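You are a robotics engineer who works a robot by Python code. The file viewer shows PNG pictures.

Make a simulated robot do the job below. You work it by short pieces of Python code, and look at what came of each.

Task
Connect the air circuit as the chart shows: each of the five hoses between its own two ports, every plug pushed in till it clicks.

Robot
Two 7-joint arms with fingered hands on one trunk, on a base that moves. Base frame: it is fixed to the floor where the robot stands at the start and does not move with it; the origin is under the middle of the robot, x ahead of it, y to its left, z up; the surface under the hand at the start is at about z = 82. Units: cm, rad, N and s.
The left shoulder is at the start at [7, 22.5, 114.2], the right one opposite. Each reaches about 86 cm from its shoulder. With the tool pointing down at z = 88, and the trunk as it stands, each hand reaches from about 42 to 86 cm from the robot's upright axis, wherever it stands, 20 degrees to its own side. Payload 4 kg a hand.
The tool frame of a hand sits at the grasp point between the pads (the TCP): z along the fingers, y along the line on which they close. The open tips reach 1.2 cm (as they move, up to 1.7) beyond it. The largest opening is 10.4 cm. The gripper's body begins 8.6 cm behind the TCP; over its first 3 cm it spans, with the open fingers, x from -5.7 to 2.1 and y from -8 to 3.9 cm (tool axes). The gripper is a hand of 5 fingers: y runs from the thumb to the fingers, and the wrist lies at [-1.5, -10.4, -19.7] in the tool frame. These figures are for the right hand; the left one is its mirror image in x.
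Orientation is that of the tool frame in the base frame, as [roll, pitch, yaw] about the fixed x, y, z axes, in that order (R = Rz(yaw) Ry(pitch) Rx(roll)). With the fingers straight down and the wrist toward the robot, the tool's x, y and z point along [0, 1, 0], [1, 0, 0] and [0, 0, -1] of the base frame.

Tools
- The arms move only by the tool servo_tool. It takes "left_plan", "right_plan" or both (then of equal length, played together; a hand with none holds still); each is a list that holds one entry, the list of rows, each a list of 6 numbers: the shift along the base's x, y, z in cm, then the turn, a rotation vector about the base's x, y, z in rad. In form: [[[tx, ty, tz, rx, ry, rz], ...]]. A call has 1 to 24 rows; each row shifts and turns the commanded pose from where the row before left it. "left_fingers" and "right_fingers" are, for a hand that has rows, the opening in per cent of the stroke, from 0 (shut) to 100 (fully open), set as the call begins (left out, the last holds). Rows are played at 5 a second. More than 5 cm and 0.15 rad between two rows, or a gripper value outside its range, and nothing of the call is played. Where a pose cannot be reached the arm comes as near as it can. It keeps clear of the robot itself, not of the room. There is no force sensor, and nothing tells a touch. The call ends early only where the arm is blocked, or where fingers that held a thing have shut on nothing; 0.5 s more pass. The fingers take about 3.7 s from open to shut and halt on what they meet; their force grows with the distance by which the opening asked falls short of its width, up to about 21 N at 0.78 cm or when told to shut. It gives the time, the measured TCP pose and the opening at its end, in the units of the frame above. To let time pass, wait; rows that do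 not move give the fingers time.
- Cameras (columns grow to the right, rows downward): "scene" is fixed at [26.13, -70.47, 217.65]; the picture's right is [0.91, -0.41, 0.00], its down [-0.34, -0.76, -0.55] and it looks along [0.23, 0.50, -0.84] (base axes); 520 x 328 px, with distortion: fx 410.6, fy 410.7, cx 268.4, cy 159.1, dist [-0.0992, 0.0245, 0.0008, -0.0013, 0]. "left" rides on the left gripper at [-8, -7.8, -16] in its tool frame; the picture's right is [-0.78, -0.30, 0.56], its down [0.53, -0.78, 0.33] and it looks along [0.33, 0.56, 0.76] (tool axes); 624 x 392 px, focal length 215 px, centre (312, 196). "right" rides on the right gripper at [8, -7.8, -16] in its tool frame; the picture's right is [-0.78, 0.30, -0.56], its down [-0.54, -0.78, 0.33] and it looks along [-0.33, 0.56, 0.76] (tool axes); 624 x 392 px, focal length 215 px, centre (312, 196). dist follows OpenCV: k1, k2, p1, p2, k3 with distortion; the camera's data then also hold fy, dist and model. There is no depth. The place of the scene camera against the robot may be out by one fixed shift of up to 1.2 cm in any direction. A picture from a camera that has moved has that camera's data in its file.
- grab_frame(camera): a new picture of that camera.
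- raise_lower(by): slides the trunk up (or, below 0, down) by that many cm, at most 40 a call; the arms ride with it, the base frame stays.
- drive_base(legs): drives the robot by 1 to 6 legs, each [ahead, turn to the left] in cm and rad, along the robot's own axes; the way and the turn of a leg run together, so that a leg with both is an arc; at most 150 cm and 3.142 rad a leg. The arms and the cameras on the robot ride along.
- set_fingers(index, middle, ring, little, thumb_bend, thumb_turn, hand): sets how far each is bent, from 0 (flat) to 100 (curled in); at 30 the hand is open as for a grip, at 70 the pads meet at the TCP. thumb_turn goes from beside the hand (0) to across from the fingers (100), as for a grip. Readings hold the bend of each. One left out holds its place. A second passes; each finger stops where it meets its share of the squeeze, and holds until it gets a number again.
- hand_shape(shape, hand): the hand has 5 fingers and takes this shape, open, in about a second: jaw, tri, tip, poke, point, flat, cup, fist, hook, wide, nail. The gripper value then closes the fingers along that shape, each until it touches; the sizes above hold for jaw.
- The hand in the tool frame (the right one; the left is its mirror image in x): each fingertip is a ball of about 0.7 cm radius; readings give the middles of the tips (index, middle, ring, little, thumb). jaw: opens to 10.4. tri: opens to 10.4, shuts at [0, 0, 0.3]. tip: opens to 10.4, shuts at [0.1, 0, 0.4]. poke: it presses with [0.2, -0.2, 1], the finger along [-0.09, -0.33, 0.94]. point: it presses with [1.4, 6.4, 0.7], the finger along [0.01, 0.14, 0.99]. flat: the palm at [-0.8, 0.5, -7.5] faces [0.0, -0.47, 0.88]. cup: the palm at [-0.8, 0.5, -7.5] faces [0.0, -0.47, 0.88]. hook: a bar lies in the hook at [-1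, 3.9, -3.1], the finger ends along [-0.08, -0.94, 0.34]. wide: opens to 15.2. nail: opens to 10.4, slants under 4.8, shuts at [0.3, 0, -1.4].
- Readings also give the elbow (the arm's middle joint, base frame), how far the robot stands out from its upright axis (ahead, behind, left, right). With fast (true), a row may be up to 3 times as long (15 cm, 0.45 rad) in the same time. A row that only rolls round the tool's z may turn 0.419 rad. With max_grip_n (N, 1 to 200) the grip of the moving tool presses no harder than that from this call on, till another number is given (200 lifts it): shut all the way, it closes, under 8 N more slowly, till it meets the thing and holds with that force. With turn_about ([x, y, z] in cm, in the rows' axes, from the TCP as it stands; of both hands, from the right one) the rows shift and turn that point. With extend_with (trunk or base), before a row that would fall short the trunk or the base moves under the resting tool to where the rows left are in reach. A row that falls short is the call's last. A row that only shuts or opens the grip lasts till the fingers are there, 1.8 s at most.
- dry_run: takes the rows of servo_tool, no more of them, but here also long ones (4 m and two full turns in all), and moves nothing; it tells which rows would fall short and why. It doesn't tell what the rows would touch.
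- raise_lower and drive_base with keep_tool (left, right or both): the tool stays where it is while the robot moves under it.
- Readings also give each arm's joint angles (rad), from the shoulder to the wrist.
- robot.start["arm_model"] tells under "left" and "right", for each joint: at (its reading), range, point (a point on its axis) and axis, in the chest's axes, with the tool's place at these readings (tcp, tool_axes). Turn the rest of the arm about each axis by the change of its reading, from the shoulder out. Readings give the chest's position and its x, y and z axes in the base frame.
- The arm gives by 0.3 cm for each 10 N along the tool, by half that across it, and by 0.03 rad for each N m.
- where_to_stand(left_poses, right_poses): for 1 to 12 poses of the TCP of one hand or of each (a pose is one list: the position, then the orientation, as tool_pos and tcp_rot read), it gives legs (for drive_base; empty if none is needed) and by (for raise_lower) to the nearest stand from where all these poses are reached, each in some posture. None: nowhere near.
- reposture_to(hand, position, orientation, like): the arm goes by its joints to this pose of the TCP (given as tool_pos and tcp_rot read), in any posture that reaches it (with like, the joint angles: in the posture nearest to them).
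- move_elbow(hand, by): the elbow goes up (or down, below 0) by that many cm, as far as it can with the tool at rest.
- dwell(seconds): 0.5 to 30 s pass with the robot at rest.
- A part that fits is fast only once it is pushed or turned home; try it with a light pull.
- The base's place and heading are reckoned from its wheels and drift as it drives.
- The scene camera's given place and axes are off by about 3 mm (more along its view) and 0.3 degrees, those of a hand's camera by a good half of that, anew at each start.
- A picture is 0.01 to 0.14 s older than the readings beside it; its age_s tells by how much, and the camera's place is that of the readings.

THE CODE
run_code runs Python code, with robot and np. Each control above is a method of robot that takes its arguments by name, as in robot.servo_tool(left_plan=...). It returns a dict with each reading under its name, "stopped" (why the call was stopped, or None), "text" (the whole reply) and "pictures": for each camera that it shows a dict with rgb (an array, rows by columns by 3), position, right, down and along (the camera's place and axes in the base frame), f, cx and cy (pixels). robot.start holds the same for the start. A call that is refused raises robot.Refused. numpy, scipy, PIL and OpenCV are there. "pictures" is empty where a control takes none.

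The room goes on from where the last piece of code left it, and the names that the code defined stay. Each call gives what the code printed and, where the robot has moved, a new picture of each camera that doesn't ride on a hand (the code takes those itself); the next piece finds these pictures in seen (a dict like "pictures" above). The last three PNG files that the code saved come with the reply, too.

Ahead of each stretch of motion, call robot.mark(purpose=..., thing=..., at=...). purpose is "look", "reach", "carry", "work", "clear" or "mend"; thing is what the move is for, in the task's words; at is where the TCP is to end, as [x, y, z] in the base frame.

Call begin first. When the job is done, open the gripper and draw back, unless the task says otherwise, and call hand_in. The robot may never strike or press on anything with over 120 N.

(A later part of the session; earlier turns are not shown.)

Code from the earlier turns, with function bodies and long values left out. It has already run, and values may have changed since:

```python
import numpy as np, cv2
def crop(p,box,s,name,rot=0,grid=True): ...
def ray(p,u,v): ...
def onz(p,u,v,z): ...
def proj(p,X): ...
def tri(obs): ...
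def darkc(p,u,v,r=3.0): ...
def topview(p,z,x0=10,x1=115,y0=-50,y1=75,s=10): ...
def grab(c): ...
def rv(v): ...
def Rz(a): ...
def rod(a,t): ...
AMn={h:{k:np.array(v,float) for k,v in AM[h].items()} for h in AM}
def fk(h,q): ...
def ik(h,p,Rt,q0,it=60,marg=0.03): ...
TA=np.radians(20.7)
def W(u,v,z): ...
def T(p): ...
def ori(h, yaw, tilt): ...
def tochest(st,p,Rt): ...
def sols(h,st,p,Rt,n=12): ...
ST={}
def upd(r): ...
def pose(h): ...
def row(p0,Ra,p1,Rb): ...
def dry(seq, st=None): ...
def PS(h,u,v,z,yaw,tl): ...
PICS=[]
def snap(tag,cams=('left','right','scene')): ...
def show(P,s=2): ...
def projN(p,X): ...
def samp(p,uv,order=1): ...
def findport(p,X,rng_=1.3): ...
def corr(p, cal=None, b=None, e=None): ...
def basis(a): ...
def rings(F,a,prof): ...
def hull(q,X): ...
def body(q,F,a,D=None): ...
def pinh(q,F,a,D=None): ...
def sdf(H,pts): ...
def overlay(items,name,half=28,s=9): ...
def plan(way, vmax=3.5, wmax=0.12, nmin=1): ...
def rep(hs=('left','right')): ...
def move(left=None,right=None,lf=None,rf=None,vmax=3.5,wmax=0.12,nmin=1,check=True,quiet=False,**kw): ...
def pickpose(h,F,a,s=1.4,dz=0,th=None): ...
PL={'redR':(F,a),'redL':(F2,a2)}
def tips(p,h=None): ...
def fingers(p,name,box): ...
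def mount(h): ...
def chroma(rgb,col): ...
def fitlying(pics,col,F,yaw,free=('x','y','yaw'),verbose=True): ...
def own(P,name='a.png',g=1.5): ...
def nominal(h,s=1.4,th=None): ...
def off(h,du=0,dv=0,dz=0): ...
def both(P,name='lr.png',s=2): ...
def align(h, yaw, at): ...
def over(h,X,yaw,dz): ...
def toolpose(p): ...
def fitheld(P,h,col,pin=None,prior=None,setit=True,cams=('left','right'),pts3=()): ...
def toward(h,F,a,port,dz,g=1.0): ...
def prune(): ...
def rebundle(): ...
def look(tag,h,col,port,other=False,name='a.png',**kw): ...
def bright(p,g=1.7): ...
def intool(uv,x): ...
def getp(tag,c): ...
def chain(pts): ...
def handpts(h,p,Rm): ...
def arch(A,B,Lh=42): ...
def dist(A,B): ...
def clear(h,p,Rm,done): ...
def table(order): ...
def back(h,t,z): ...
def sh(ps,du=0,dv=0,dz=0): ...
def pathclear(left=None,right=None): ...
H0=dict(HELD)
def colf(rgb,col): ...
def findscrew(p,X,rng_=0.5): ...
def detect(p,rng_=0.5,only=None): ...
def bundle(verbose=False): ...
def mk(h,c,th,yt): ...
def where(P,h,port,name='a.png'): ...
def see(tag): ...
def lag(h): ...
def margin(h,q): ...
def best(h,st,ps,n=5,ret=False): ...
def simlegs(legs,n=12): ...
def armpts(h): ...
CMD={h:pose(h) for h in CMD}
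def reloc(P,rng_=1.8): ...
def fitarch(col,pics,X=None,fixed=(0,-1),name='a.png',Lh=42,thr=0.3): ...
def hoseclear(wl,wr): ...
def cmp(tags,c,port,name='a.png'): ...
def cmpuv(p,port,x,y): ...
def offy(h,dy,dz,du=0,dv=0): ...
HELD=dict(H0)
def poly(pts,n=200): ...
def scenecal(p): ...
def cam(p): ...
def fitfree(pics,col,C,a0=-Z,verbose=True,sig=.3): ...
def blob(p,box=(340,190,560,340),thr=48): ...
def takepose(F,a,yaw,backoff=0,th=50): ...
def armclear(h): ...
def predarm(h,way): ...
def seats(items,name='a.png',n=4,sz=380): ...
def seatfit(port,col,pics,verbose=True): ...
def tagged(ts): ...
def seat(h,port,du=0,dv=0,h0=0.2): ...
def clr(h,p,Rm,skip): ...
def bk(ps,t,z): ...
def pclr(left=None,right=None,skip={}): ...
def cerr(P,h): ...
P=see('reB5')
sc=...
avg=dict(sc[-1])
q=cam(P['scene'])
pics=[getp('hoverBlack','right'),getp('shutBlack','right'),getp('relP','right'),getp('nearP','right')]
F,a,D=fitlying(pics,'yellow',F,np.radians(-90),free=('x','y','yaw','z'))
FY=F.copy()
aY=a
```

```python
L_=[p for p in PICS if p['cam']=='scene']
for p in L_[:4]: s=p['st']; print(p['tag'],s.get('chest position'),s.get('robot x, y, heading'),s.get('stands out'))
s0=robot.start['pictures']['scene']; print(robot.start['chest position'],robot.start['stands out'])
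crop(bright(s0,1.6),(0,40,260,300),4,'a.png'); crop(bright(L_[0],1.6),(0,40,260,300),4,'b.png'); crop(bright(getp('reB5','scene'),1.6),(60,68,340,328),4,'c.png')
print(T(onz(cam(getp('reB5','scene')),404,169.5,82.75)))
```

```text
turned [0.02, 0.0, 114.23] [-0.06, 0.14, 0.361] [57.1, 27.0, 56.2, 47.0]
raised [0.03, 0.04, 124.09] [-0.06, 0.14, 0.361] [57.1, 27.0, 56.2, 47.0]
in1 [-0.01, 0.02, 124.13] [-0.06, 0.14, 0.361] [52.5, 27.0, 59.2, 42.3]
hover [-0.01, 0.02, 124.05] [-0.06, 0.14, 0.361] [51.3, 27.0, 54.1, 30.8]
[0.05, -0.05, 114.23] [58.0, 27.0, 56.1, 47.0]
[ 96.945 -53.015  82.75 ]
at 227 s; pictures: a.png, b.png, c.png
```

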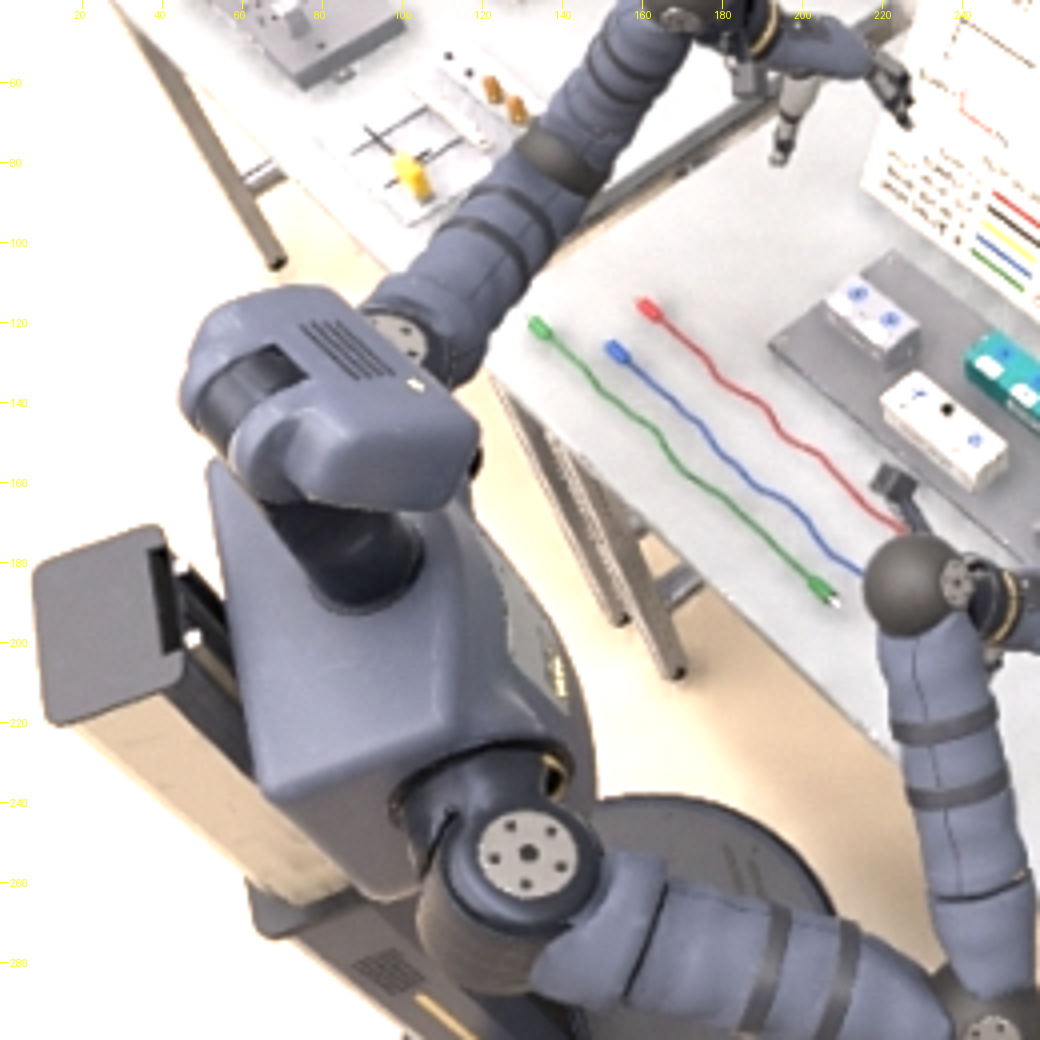

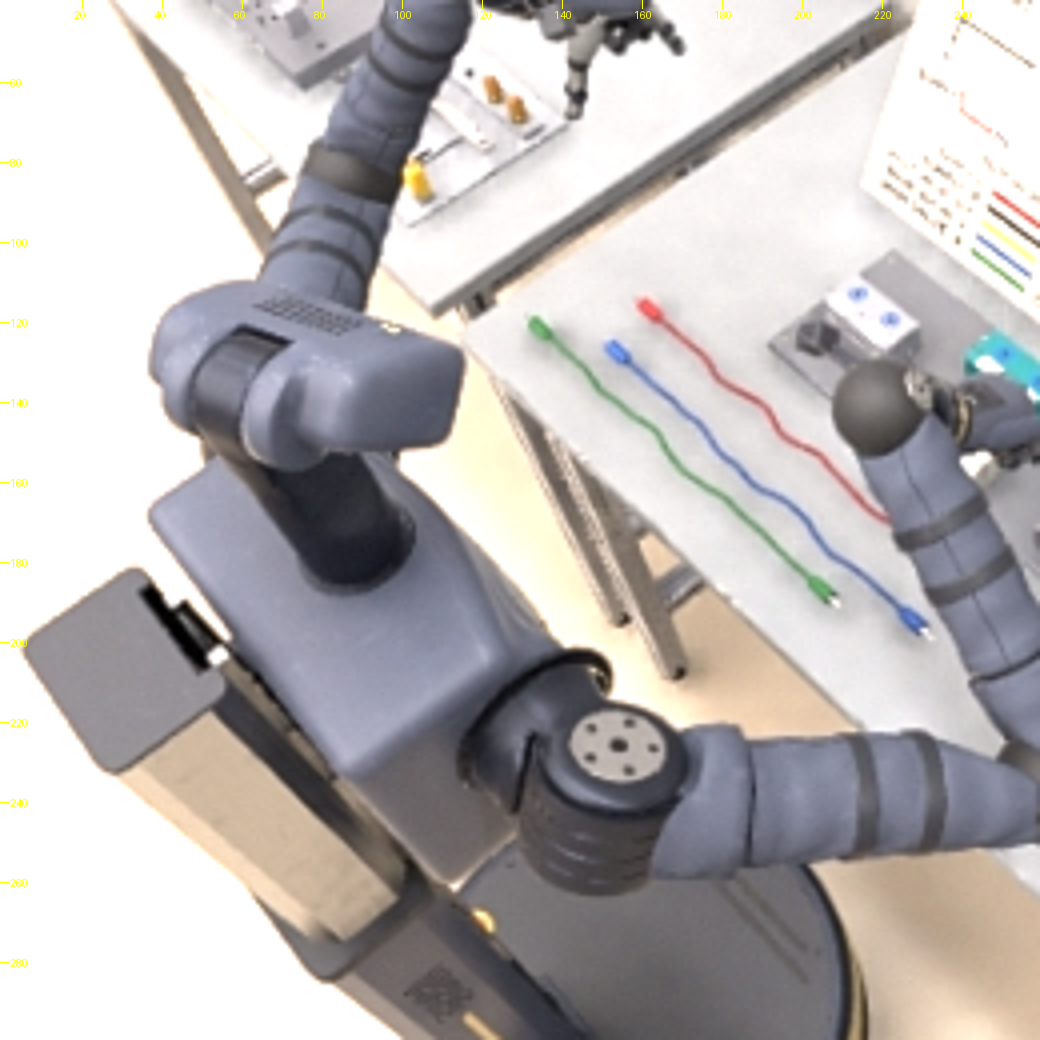

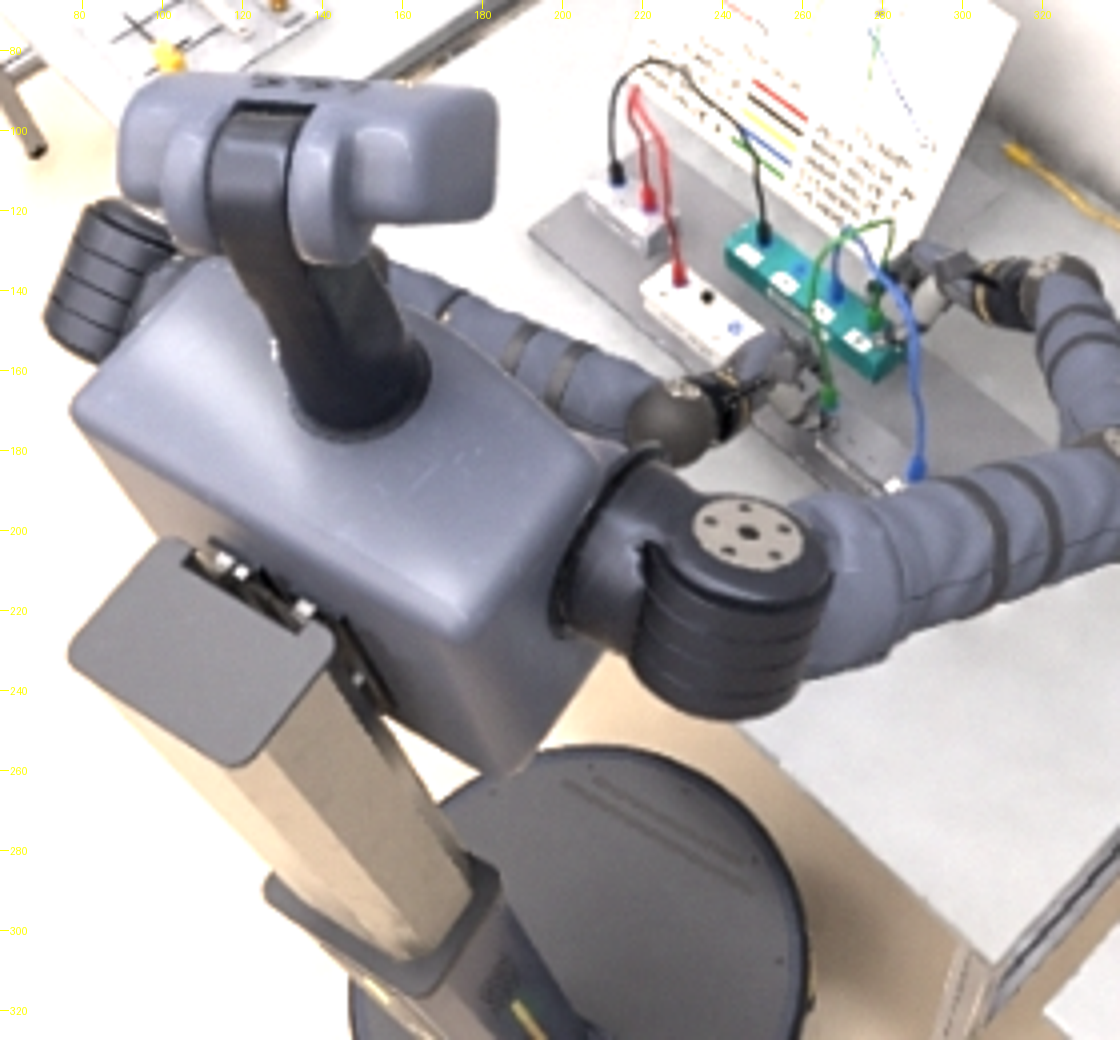

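```python
q=cam(getp('reB5','scene'))
for zt in (139,142):
    X=onz(q,176,223,zt); o,d=ray(q,185,261); t_=((X-o)[:2]@d[:2])/(d[:2]@d[:2]); print('top',T(X).round(1),'bottom',T(o+t_*d).round(1))
print(AMn['right']['range'].round(2).tolist(), getp('hoverBlack','right')['st']['right_joint angles'],getp('liftBlack','right')['st']['right_joint angles'],T(getp('liftBlack','right')['st']['right_tool_pos']),getp('hangRest','right')['st']['right_joint angles'])
def ypick(F,a,yw=8,dz=0,du=-.45):
    a2=Rz(np.radians(yw))@a; return sh(pickpose('right',F+1.5*(a2-a),a2,s=1.5,dz=dz),du,0,0)
DZ=23
pre=sh(ypick(FY,aY),-2.5,0.5,4.5+DZ)
wr=[back('right',4,2.5),PS('right',74,-25,98,50,-25),PS('right',84,-39,106,30,15),pre]
wl=[back('left',4,2.5),PS('left',50,-9,96,40,-39),PS('left',46,-1,105,20,-39),PS('left',45,6,112,2,-39)]
pclr(wl,wr,{'left':'L','right':'B'}); print(dry({'left':wl,'right':wr})); predarm('right',wr); predarm('left',wl)
print(dry({'right':wr+[sh(ypick(FY,aY,dz=-.2,du=0),0,0,DZ)]}))
predarm('right',wr+[sh(ypick(FY,aY,dz=-.2,du=0),0,0,DZ)])
```

```text
top [ 11.6 -35.6 139. ] bottom [  9.8 -35.2 118.1]
top [ 11.2 -37.1 142. ] bottom [  9.4 -36.7 121.9]
[[-1.15, 2.97], [-0.4, 2.57], [-2.57, 2.57], [0.03, 2.51], [-2.86, 2.86], [-2.01, 2.01], [-3.0, 3.0]] [0.674, 0.75, -0.922, 0.857, 2.325, -0.482, -2.564] [1.34, 1.48, -1.37, 2.037, 1.56, -0.792, -0.693] [ 68.824 -42.234 112.33 ] [1.723, 0.691, -1.299, 2.375, 0.939, -1.635, 0.374]
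left hard [7.3, 8.6, 9.6, 9.7, 9.8, 9.8, 9.8, 10.0, 10.2, 10.4, 10.8, 11.4, 12.0, 12.7, 13.4, 14.2, 15.1, 15.9, 16.5, 17.2, 17.8, 18.5, 19.1, 19.8, 20.5, 21.2, 21.9, 22.6, 22.9] 
   soft [2.7, 3.1, 3.7, 4.3, 5.1, 6.0, 6.8, 7.6, 8.4, 8.6, 8.6, 8.5, 8.3, 8.3, 8.2, 8.3, 8.5, 8.6, 8.9, 9.0, 9.2, 9.5, 9.7, 10.0, 10.3, 10.6, 10.9, 11.2, 11.3]
right hard [2.8, 4.4, 5.9, 7.6, 9.2, 10.5, 12.0, 13.5, 14.8, 16.0, 17.2, 18.3, 19.5, 20.6, 21.7, 22.7, 23.6, 24.4, 25.2, 26.0, 26.7, 27.5, 27.7, 26.9, 26.3, 25.7, 25.2, 24.9, 24.8] 
   soft [3.0, 3.3, 3.9, 4.8, 5.8, 7.0, 8.2, 9.5, 10.9, 12.4, 13.8, 14.9, 16.2, 17.2, 17.6, 17.9, 18.2, 18.4, 18.5, 18.9, 19.3, 19.7, 20.3, 20.9, 21.6, 22.4, 23.3, 24.3, 24.8]
hand-hand [7.1, 10.2, 12.9, 15.1, 17.3, 19.4, 21.5, 23.7, 26.0, 28.3, 30.7, 32.9, 34.1, 35.4, 36.6, 37.2, 37.8, 38.4, 39.0, 39.8, 40.6, 41.6, 42.7, 43.9, 45.2, 46.7, 48.3, 50.1, 51.0]
every row is in reach
left fingertips at the last pose, as now bent (base frame): [[42.4, 22.2, 111.6], [38.2, 24.9, 115.4], [37.1, 26.5, 115.0], [36.6, 27.6, 114.7], [38.0, 20.3, 111.7]]
right fingertips at the last pose, as now bent (base frame): [[107.9, -13.6, 110.1], [103.7, -11.6, 114.4], [103.7, -12.2, 116.1], [103.8, -12.5, 117.4], [104.0, -15.7, 110.1]]
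right arm clearance [ 9.  10.6 12.1 13.5 14.8 16.2 17.4 18.7 20.  20.9 21.8 22.7 23.5 24.2 24.9 25.4 25.9 26.2 26.5 26.8 27.1 27.3 27.6 27.8 28.1 28.3 28.3] elbow [ 55. -51. 136.] q [ 1.77  0.59 -2.31  1.01  0.91 -1.02  0.66]
left arm clearance [12.8 14.2 15.6 17.2 18.7 20.3 21.9 22.5 22.9 23.3 23.9 24.5 25.1 25.6 26.1 26.6 27.2 27.9 28.3] elbow [  7.  34. 131.] q [ 1.32  1.51 -1.52  2.33  1.56 -0.54  0.74]
every row is in reach
right fingertips at the last pose, as now bent (base frame): [[110.9, -13.0, 105.4], [106.7, -11.0, 109.7], [106.7, -11.6, 111.4], [106.7, -11.9, 112.7], [106.9, -15.1, 105.4]]
right arm clearance [ 9.  10.6 12.1 13.5 14.8 16.1 17.4 18.6 19.9 20.9 21.7 22.6 23.4 24.1 24.8 25.3 25.8 26.2 26.5 27.  27.5 28.1 28.5 28.8 29.  28.7 28.4 27.9 26.6
 25.7] elbow [ 57. -47. 131.] q [ 1.58  0.47 -2.28  0.69  0.96 -0.88  0.58]
at 227 s; pictures: scene
```

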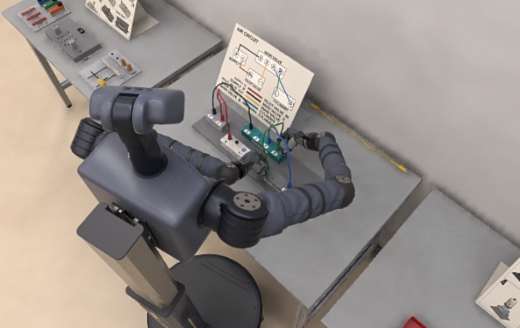

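```python
wl[-1]=PS('left',45.5,5,112.5,4,-39)
robot.mark(purpose="reach",thing="yellow hose plug",at=ypick(FY,aY)[0].round(1).tolist())
move(left=wl,right=wr,rf=28,vmax=4,wmax=.135)
print(T(ST['left_elbow']),T(ST['right_elbow']))
if min(ST['left_elbow'][2],ST['right_elbow'][2])-DZ>92 :
    r=upd(robot.raise_lower(by=-DZ)); print(r['stopped'])
    CMD={h:pose(h) for h in CMD}; rep()
P=see('preYellow'); both(P)
```

```text
rows 17 t 230.9 chest z 131.89
left T [ 45.38   5.11 112.52] err [-0.12  0.11  0.02] rot err [2. 3. 5.] w 3.24 tips [0.06, 2.32, 0.42] [-0.05, -2.33, 0.3] q [1.28, 1.48, -1.48, 2.36, 1.42, -0.56, 0.92] elb [  8.  34. 131.]
right T [ 93.85 -51.1  110.61] err [ 0.02 -0.15  0.14] rot err [-1.  0. -2.] w 2.87 tips [-0.03, 2.2, 0.44] [0.0, -2.29, 0.3] q [1.69, 0.64, -2.13, 1.01, 0.79, -1.08, 0.6] elb [ 55. -53. 134.]
[  7.901  34.12  130.53 ] [ 55.   -52.65 133.96]
None
left T [45.59  5.13 89.45] err [0. 0. 0.] rot err [0. 0. 0.] w 3.24 tips [0.06, 2.32, 0.42] [-0.05, -2.33, 0.3] q [1.24, 1.48, -1.44, 2.36, 1.41, -0.56, 0.93] elb [  8.  34. 108.]
right T [ 93.65 -51.18  87.62] err [0. 0. 0.] rot err [0. 0. 0.] w 2.87 tips [-0.03, 2.2, 0.44] [0.0, -2.29, 0.3] q [1.68, 0.64, -2.12, 1.01, 0.78, -1.08, 0.6] elb [ 55. -53. 112.]
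marks seen [2, 0]
at 235 s; pictures: scene, lr.png
```

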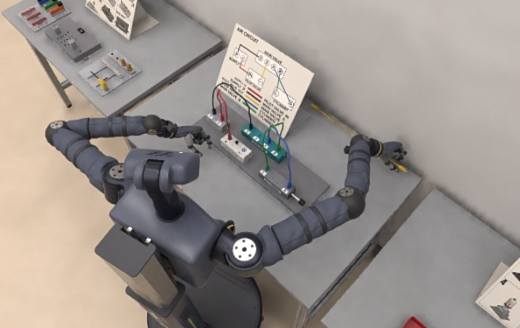

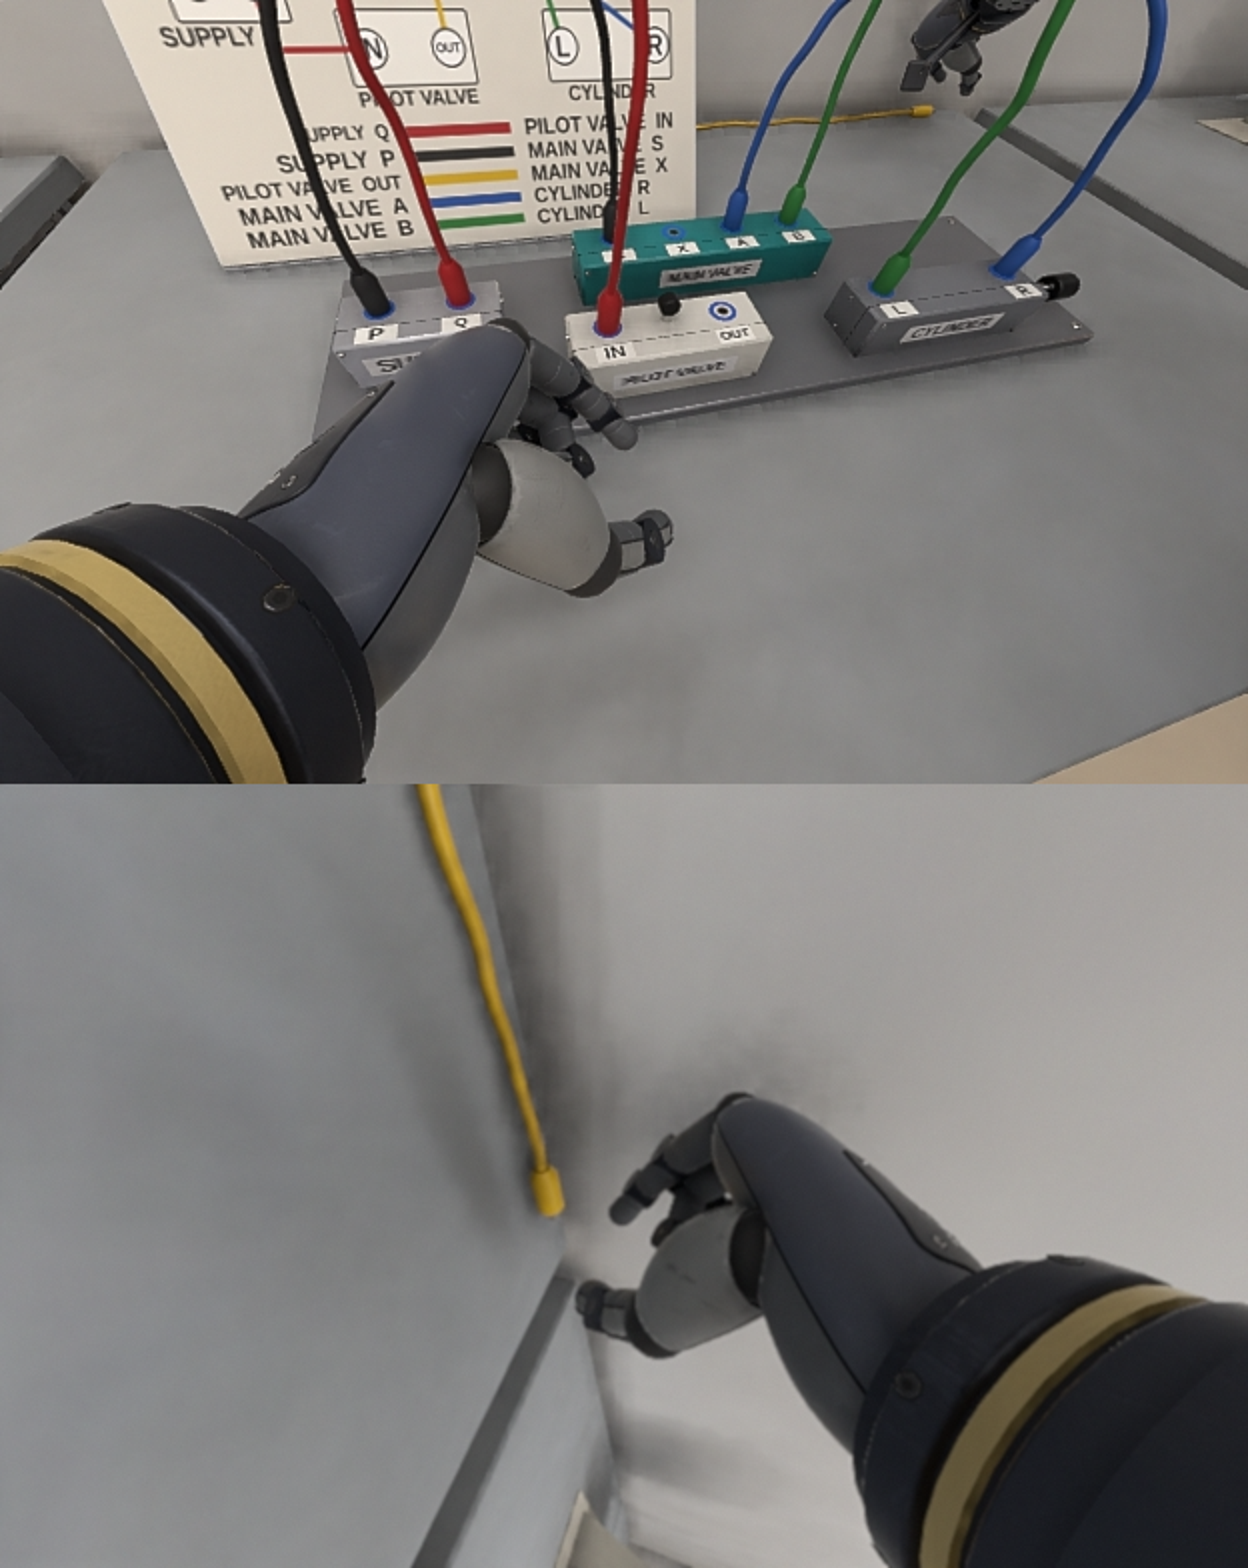

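```python
F1,a1,_=fitlying([P['right']],'yellow',FY,np.radians(-89))
F2,a2,_=fitlying([P['right'],getp('hoverBlack','right')],'yellow',FY,np.radians(-89),free=('x','y','z','yaw'))
overlay([(P['right'],F1,a1),(P['right'],F2,a2),(getp('hoverBlack','right'),F2,a2)],'a.png')
print(T(toolpose(P['right'])[0]).round(2),T(pose('right')[0]).round(2))
s=getp('shutBlack','right')['st']; print('black shut at',T(s['right_tool_pos']))
q=cam(P['right']); print('edge',[T(onz(q,*uv,82)).round(1) for uv in ((236,0),(260,135),(281,235))])
seats([(P['left'],k) for k in ('P','Q','IN','A','B','L','R')],'b.png')
```

```text
yellow face [ 96.96 -53.44  82.75] yaw -89.8 el 0.0 {} rms 0.094
yellow face [ 96.81 -53.2   82.79] yaw -90.7 el 0.0 {} rms 0.1
[ 93.69 -51.21  87.73] [ 93.65 -51.18  87.62]
black shut at [ 86.992 -41.712  83.04 ]
edge [array([ 98.9, -35.8,  82. ]), array([ 98.4, -44.8,  82. ]), array([ 98.3, -60.4,  82. ])]
at 235 s; pictures: a.png, b.png
```

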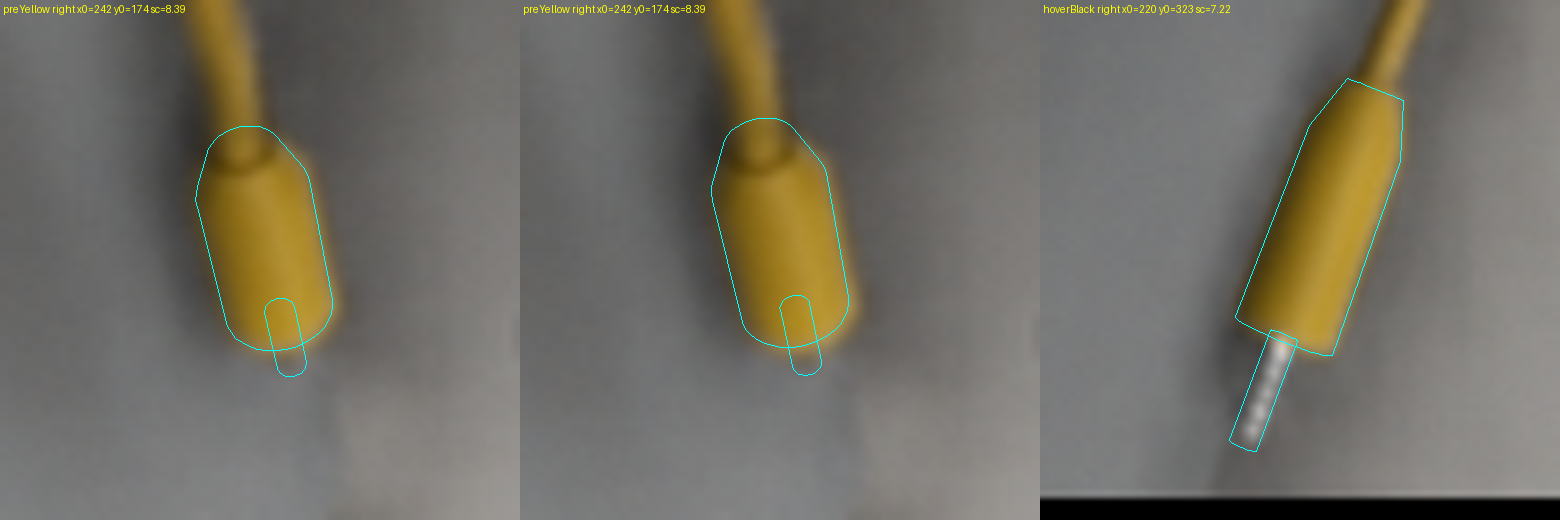

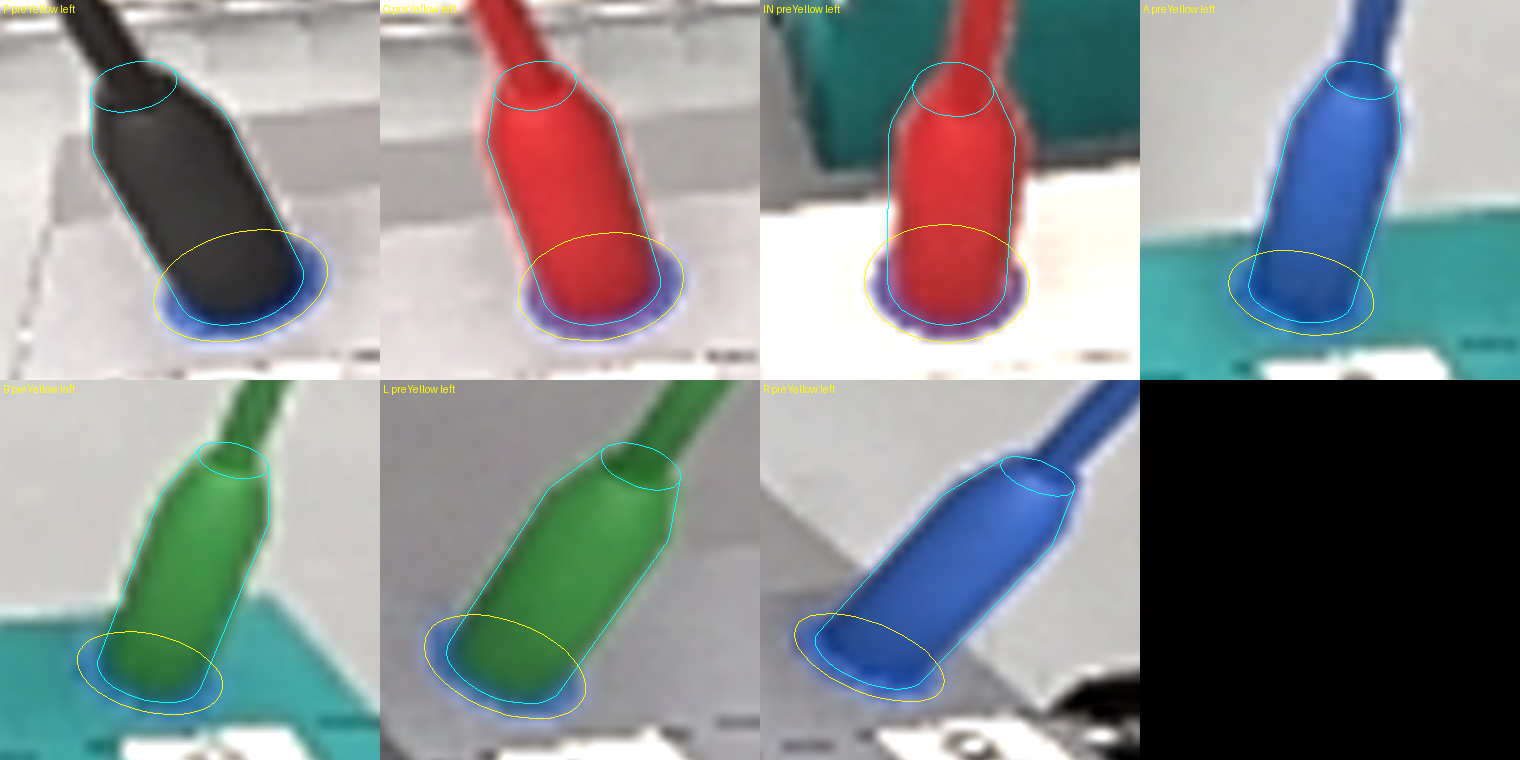

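```python
FY=W(96.9,-53.3,82.77); aY=Rz(TA+np.radians(-90))[:,0]
move(right=ypick(FY,aY,dz=1.9,du=-.35),vmax=1.5)
P=snap('hoverYellow'); F1,a1,_=fitlying([P['right']],'yellow',FY,np.radians(-90))
F2,a2,_=fitlying([P['right'],getp('preYellow','right'),getp('hoverBlack','right')],'yellow',FY,np.radians(-90),free=('x','y','z','yaw'))
overlay([(P['right'],F1,a1),(P['right'],FY,aY),(P['right'],F2,a2)],'a.png'); crop(bright(P['right'],1.3),(180,90,460,330),4,'b.png')
```

```text
rows 4 t 236.4 chest z 109.39
right T [ 96.53 -51.5   84.87] err [ 0.02  0.04 -0.02] rot err [-0. -0. -1.] w 2.87 tips [-0.03, 2.2, 0.44] [0.0, -2.29, 0.3] q [1.56, 0.52, -2.08, 0.72, 0.83, -0.97, 0.52] elb [ 56. -49. 108.]
yellow face [ 96.81 -53.3   82.77] yaw -89.5 el 0.0 {} rms 0.085
yellow face [ 96.77 -53.19  82.81] yaw -90.1 el 0.0 {} rms 0.099
at 236 s; pictures: scene, a.png, b.png
```

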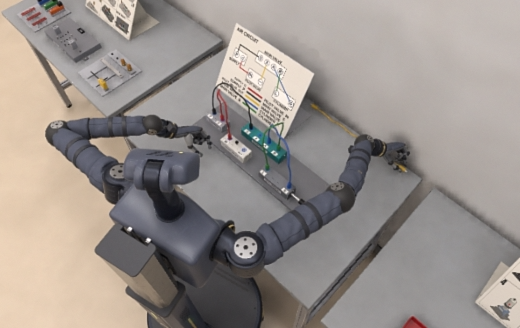

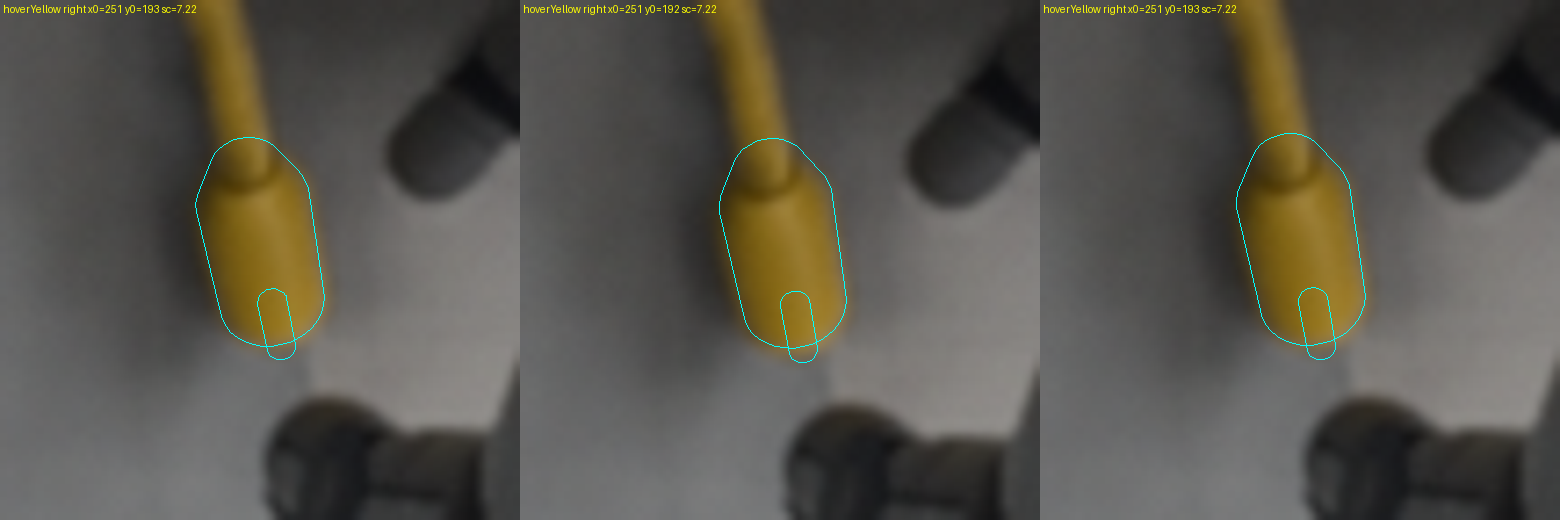

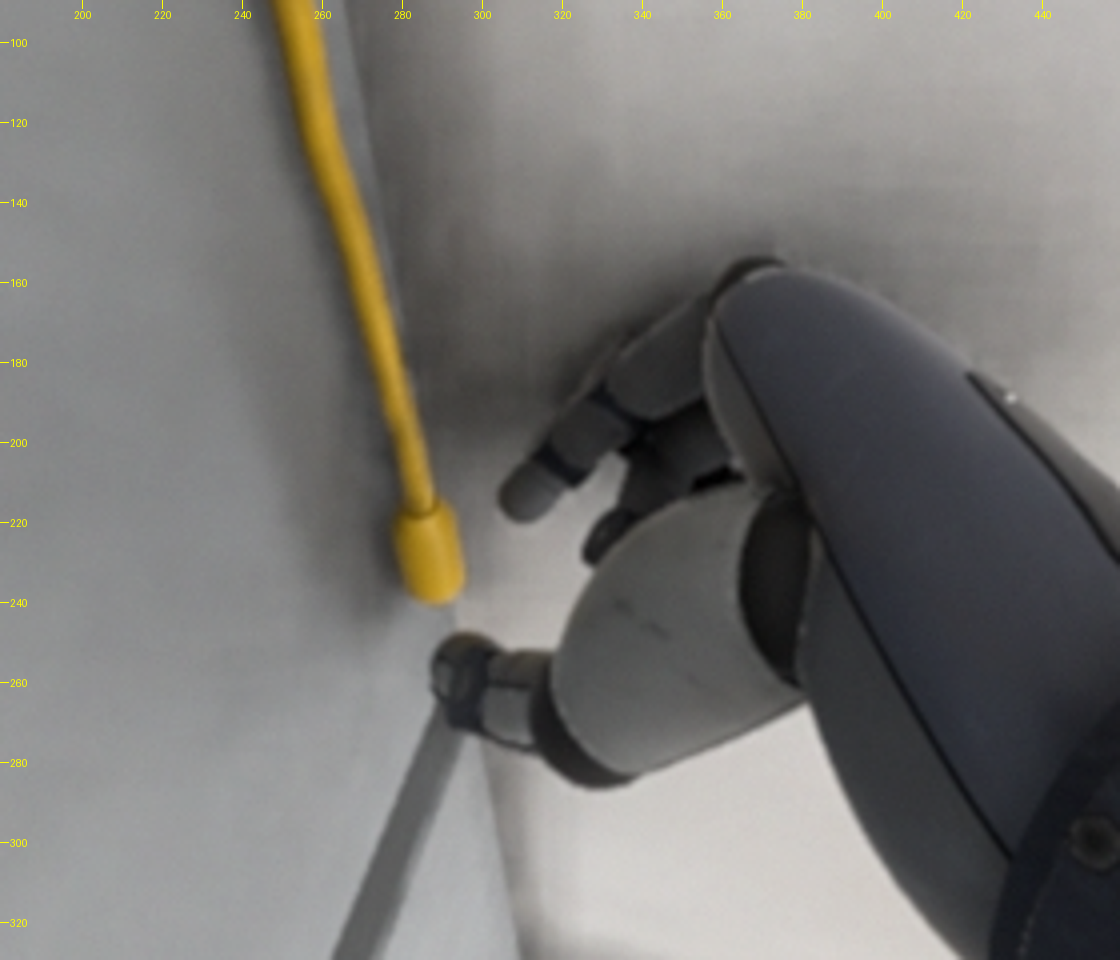

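```python
FY=W(96.81,-53.27,82.8)
move(right=ypick(FY,aY,yw=7,dz=-0.1,du=-.28),vmax=0.9)
P=snap('downYellow')
if np.linalg.norm(pose('right')[0]-CMD['right'][0])<0.3:
    move(right=off('right'),rf=0,nmin=4)
    P=snap('shutYellow'); HELD['right']=H0['right']; fitheld(P,'right','yellow',cams=('right',))
own({'right':P['right']},'a.png',g=2.0); own({'right':getp('downYellow','right')},'b.png',g=2.0)
```

```text
rows 4 t 237.6 chest z 109.4
right T [ 96.67 -51.39  83.01] err [0.17 0.12 0.09] rot err [-3.  1.  5.] w 2.87 tips [-0.03, 2.2, 0.44] [-0.15, -2.33, 0.34] q [1.52, 0.49, -2.07, 0.65, 0.83, -0.95, 0.53] elb [ 57. -48. 107.]
rows 4 t 239.9 chest z 109.4
right T [ 96.72 -51.45  83.14] err [0.22 0.06 0.22] rot err [-2. -1.  4.] w 0.64 tips [0.13, 1.14, 0.39] [0.01, -1.1, 0.3] q [1.52, 0.49, -2.07, 0.65, 0.82, -0.95, 0.53] elb [ 57. -48. 107.]
right in tool: centre [-0.03 -0.21  0.4 ] theta 45.9 ytilt -17.7 | tip [ 96.07 -54.41  83.07] lean deg [-10.4 -56.2] off [ 0.   -0.28] rms 0.1
at 240 s; pictures: scene, a.png, b.png
```

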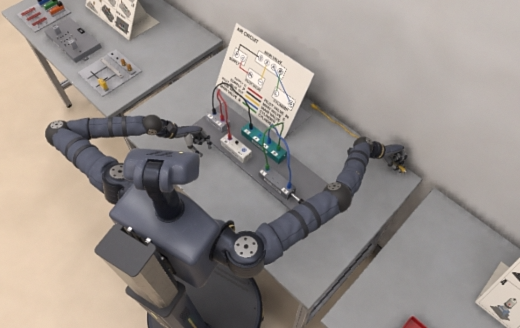

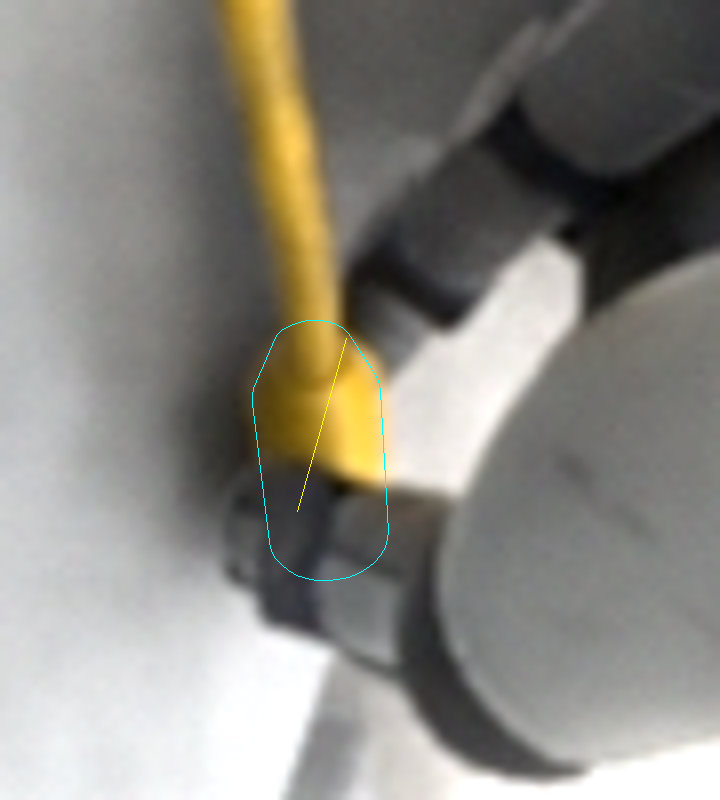

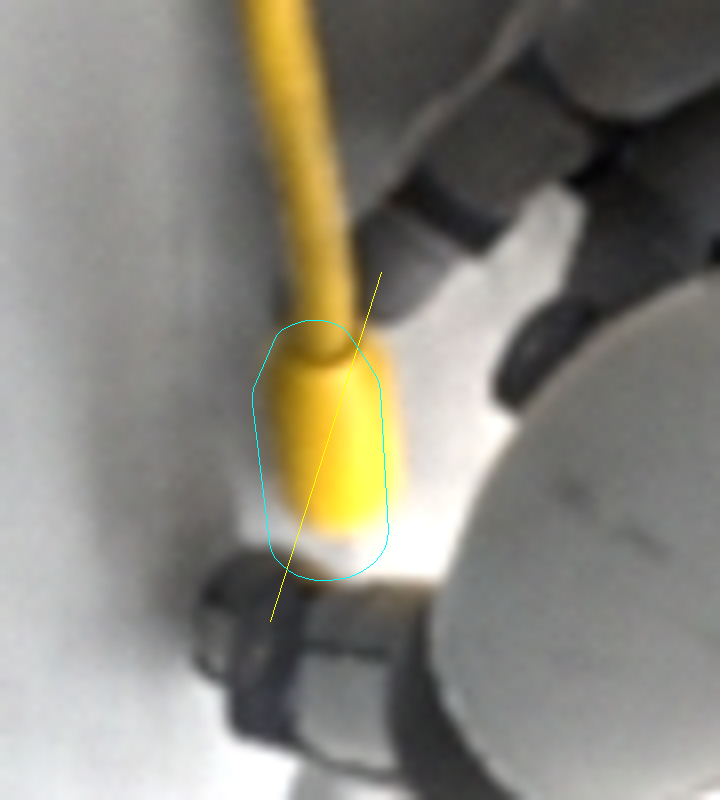

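```python
robot.mark(purpose="carry",thing="yellow hose",at=W(59.5,-20,127.5).round(1).tolist())
move(right=[off('right',-0.7,-0.5,1.5),PS('right',91,-54,87,16,49),PS('right',85,-56,89,28,48)],vmax=2.8)
P=snap('liftYellow0')
r=upd(robot.raise_lower(by=132-ST['chest position'][2])); print(r['stopped'])
CMD={h:pose(h) for h in CMD}; rep()
P=snap('liftYellow'); both(P); crop(P['scene'],(200,60,440,260),5,'a.png')
```

```text
rows 7 t 241.8 chest z 108.97
right T [ 85.08 -55.93  89.02] err [0.08 0.07 0.02] rot err [ 8. -0. -1.] w 0.57 tips [0.12, 1.1, 0.5] [-0.04, -1.3, 0.21] q [1.86, 1.16, -2.13, 1.65, 0.59, -0.94, 0.46] elb [ 46. -67. 112.]
None
left T [ 45.54   5.15 112.39] err [0. 0. 0.] rot err [0. 0. 0.] w 3.24 tips [0.06, 2.32, 0.42] [-0.05, -2.33, 0.3] q [1.31, 1.48, -1.5, 2.36, 1.42, -0.56, 0.93] elb [  8.  34. 131.]
right T [ 85.04 -55.94 111.9 ] err [0. 0. 0.] rot err [0. 0. 0.] w 0.7 tips [0.15, 1.07, 0.48] [0.14, -1.27, 0.38] q [1.86, 1.16, -2.12, 1.65, 0.59, -0.94, 0.46] elb [ 46. -67. 135.]
at 246 s; pictures: scene, lr.png, a.png
```

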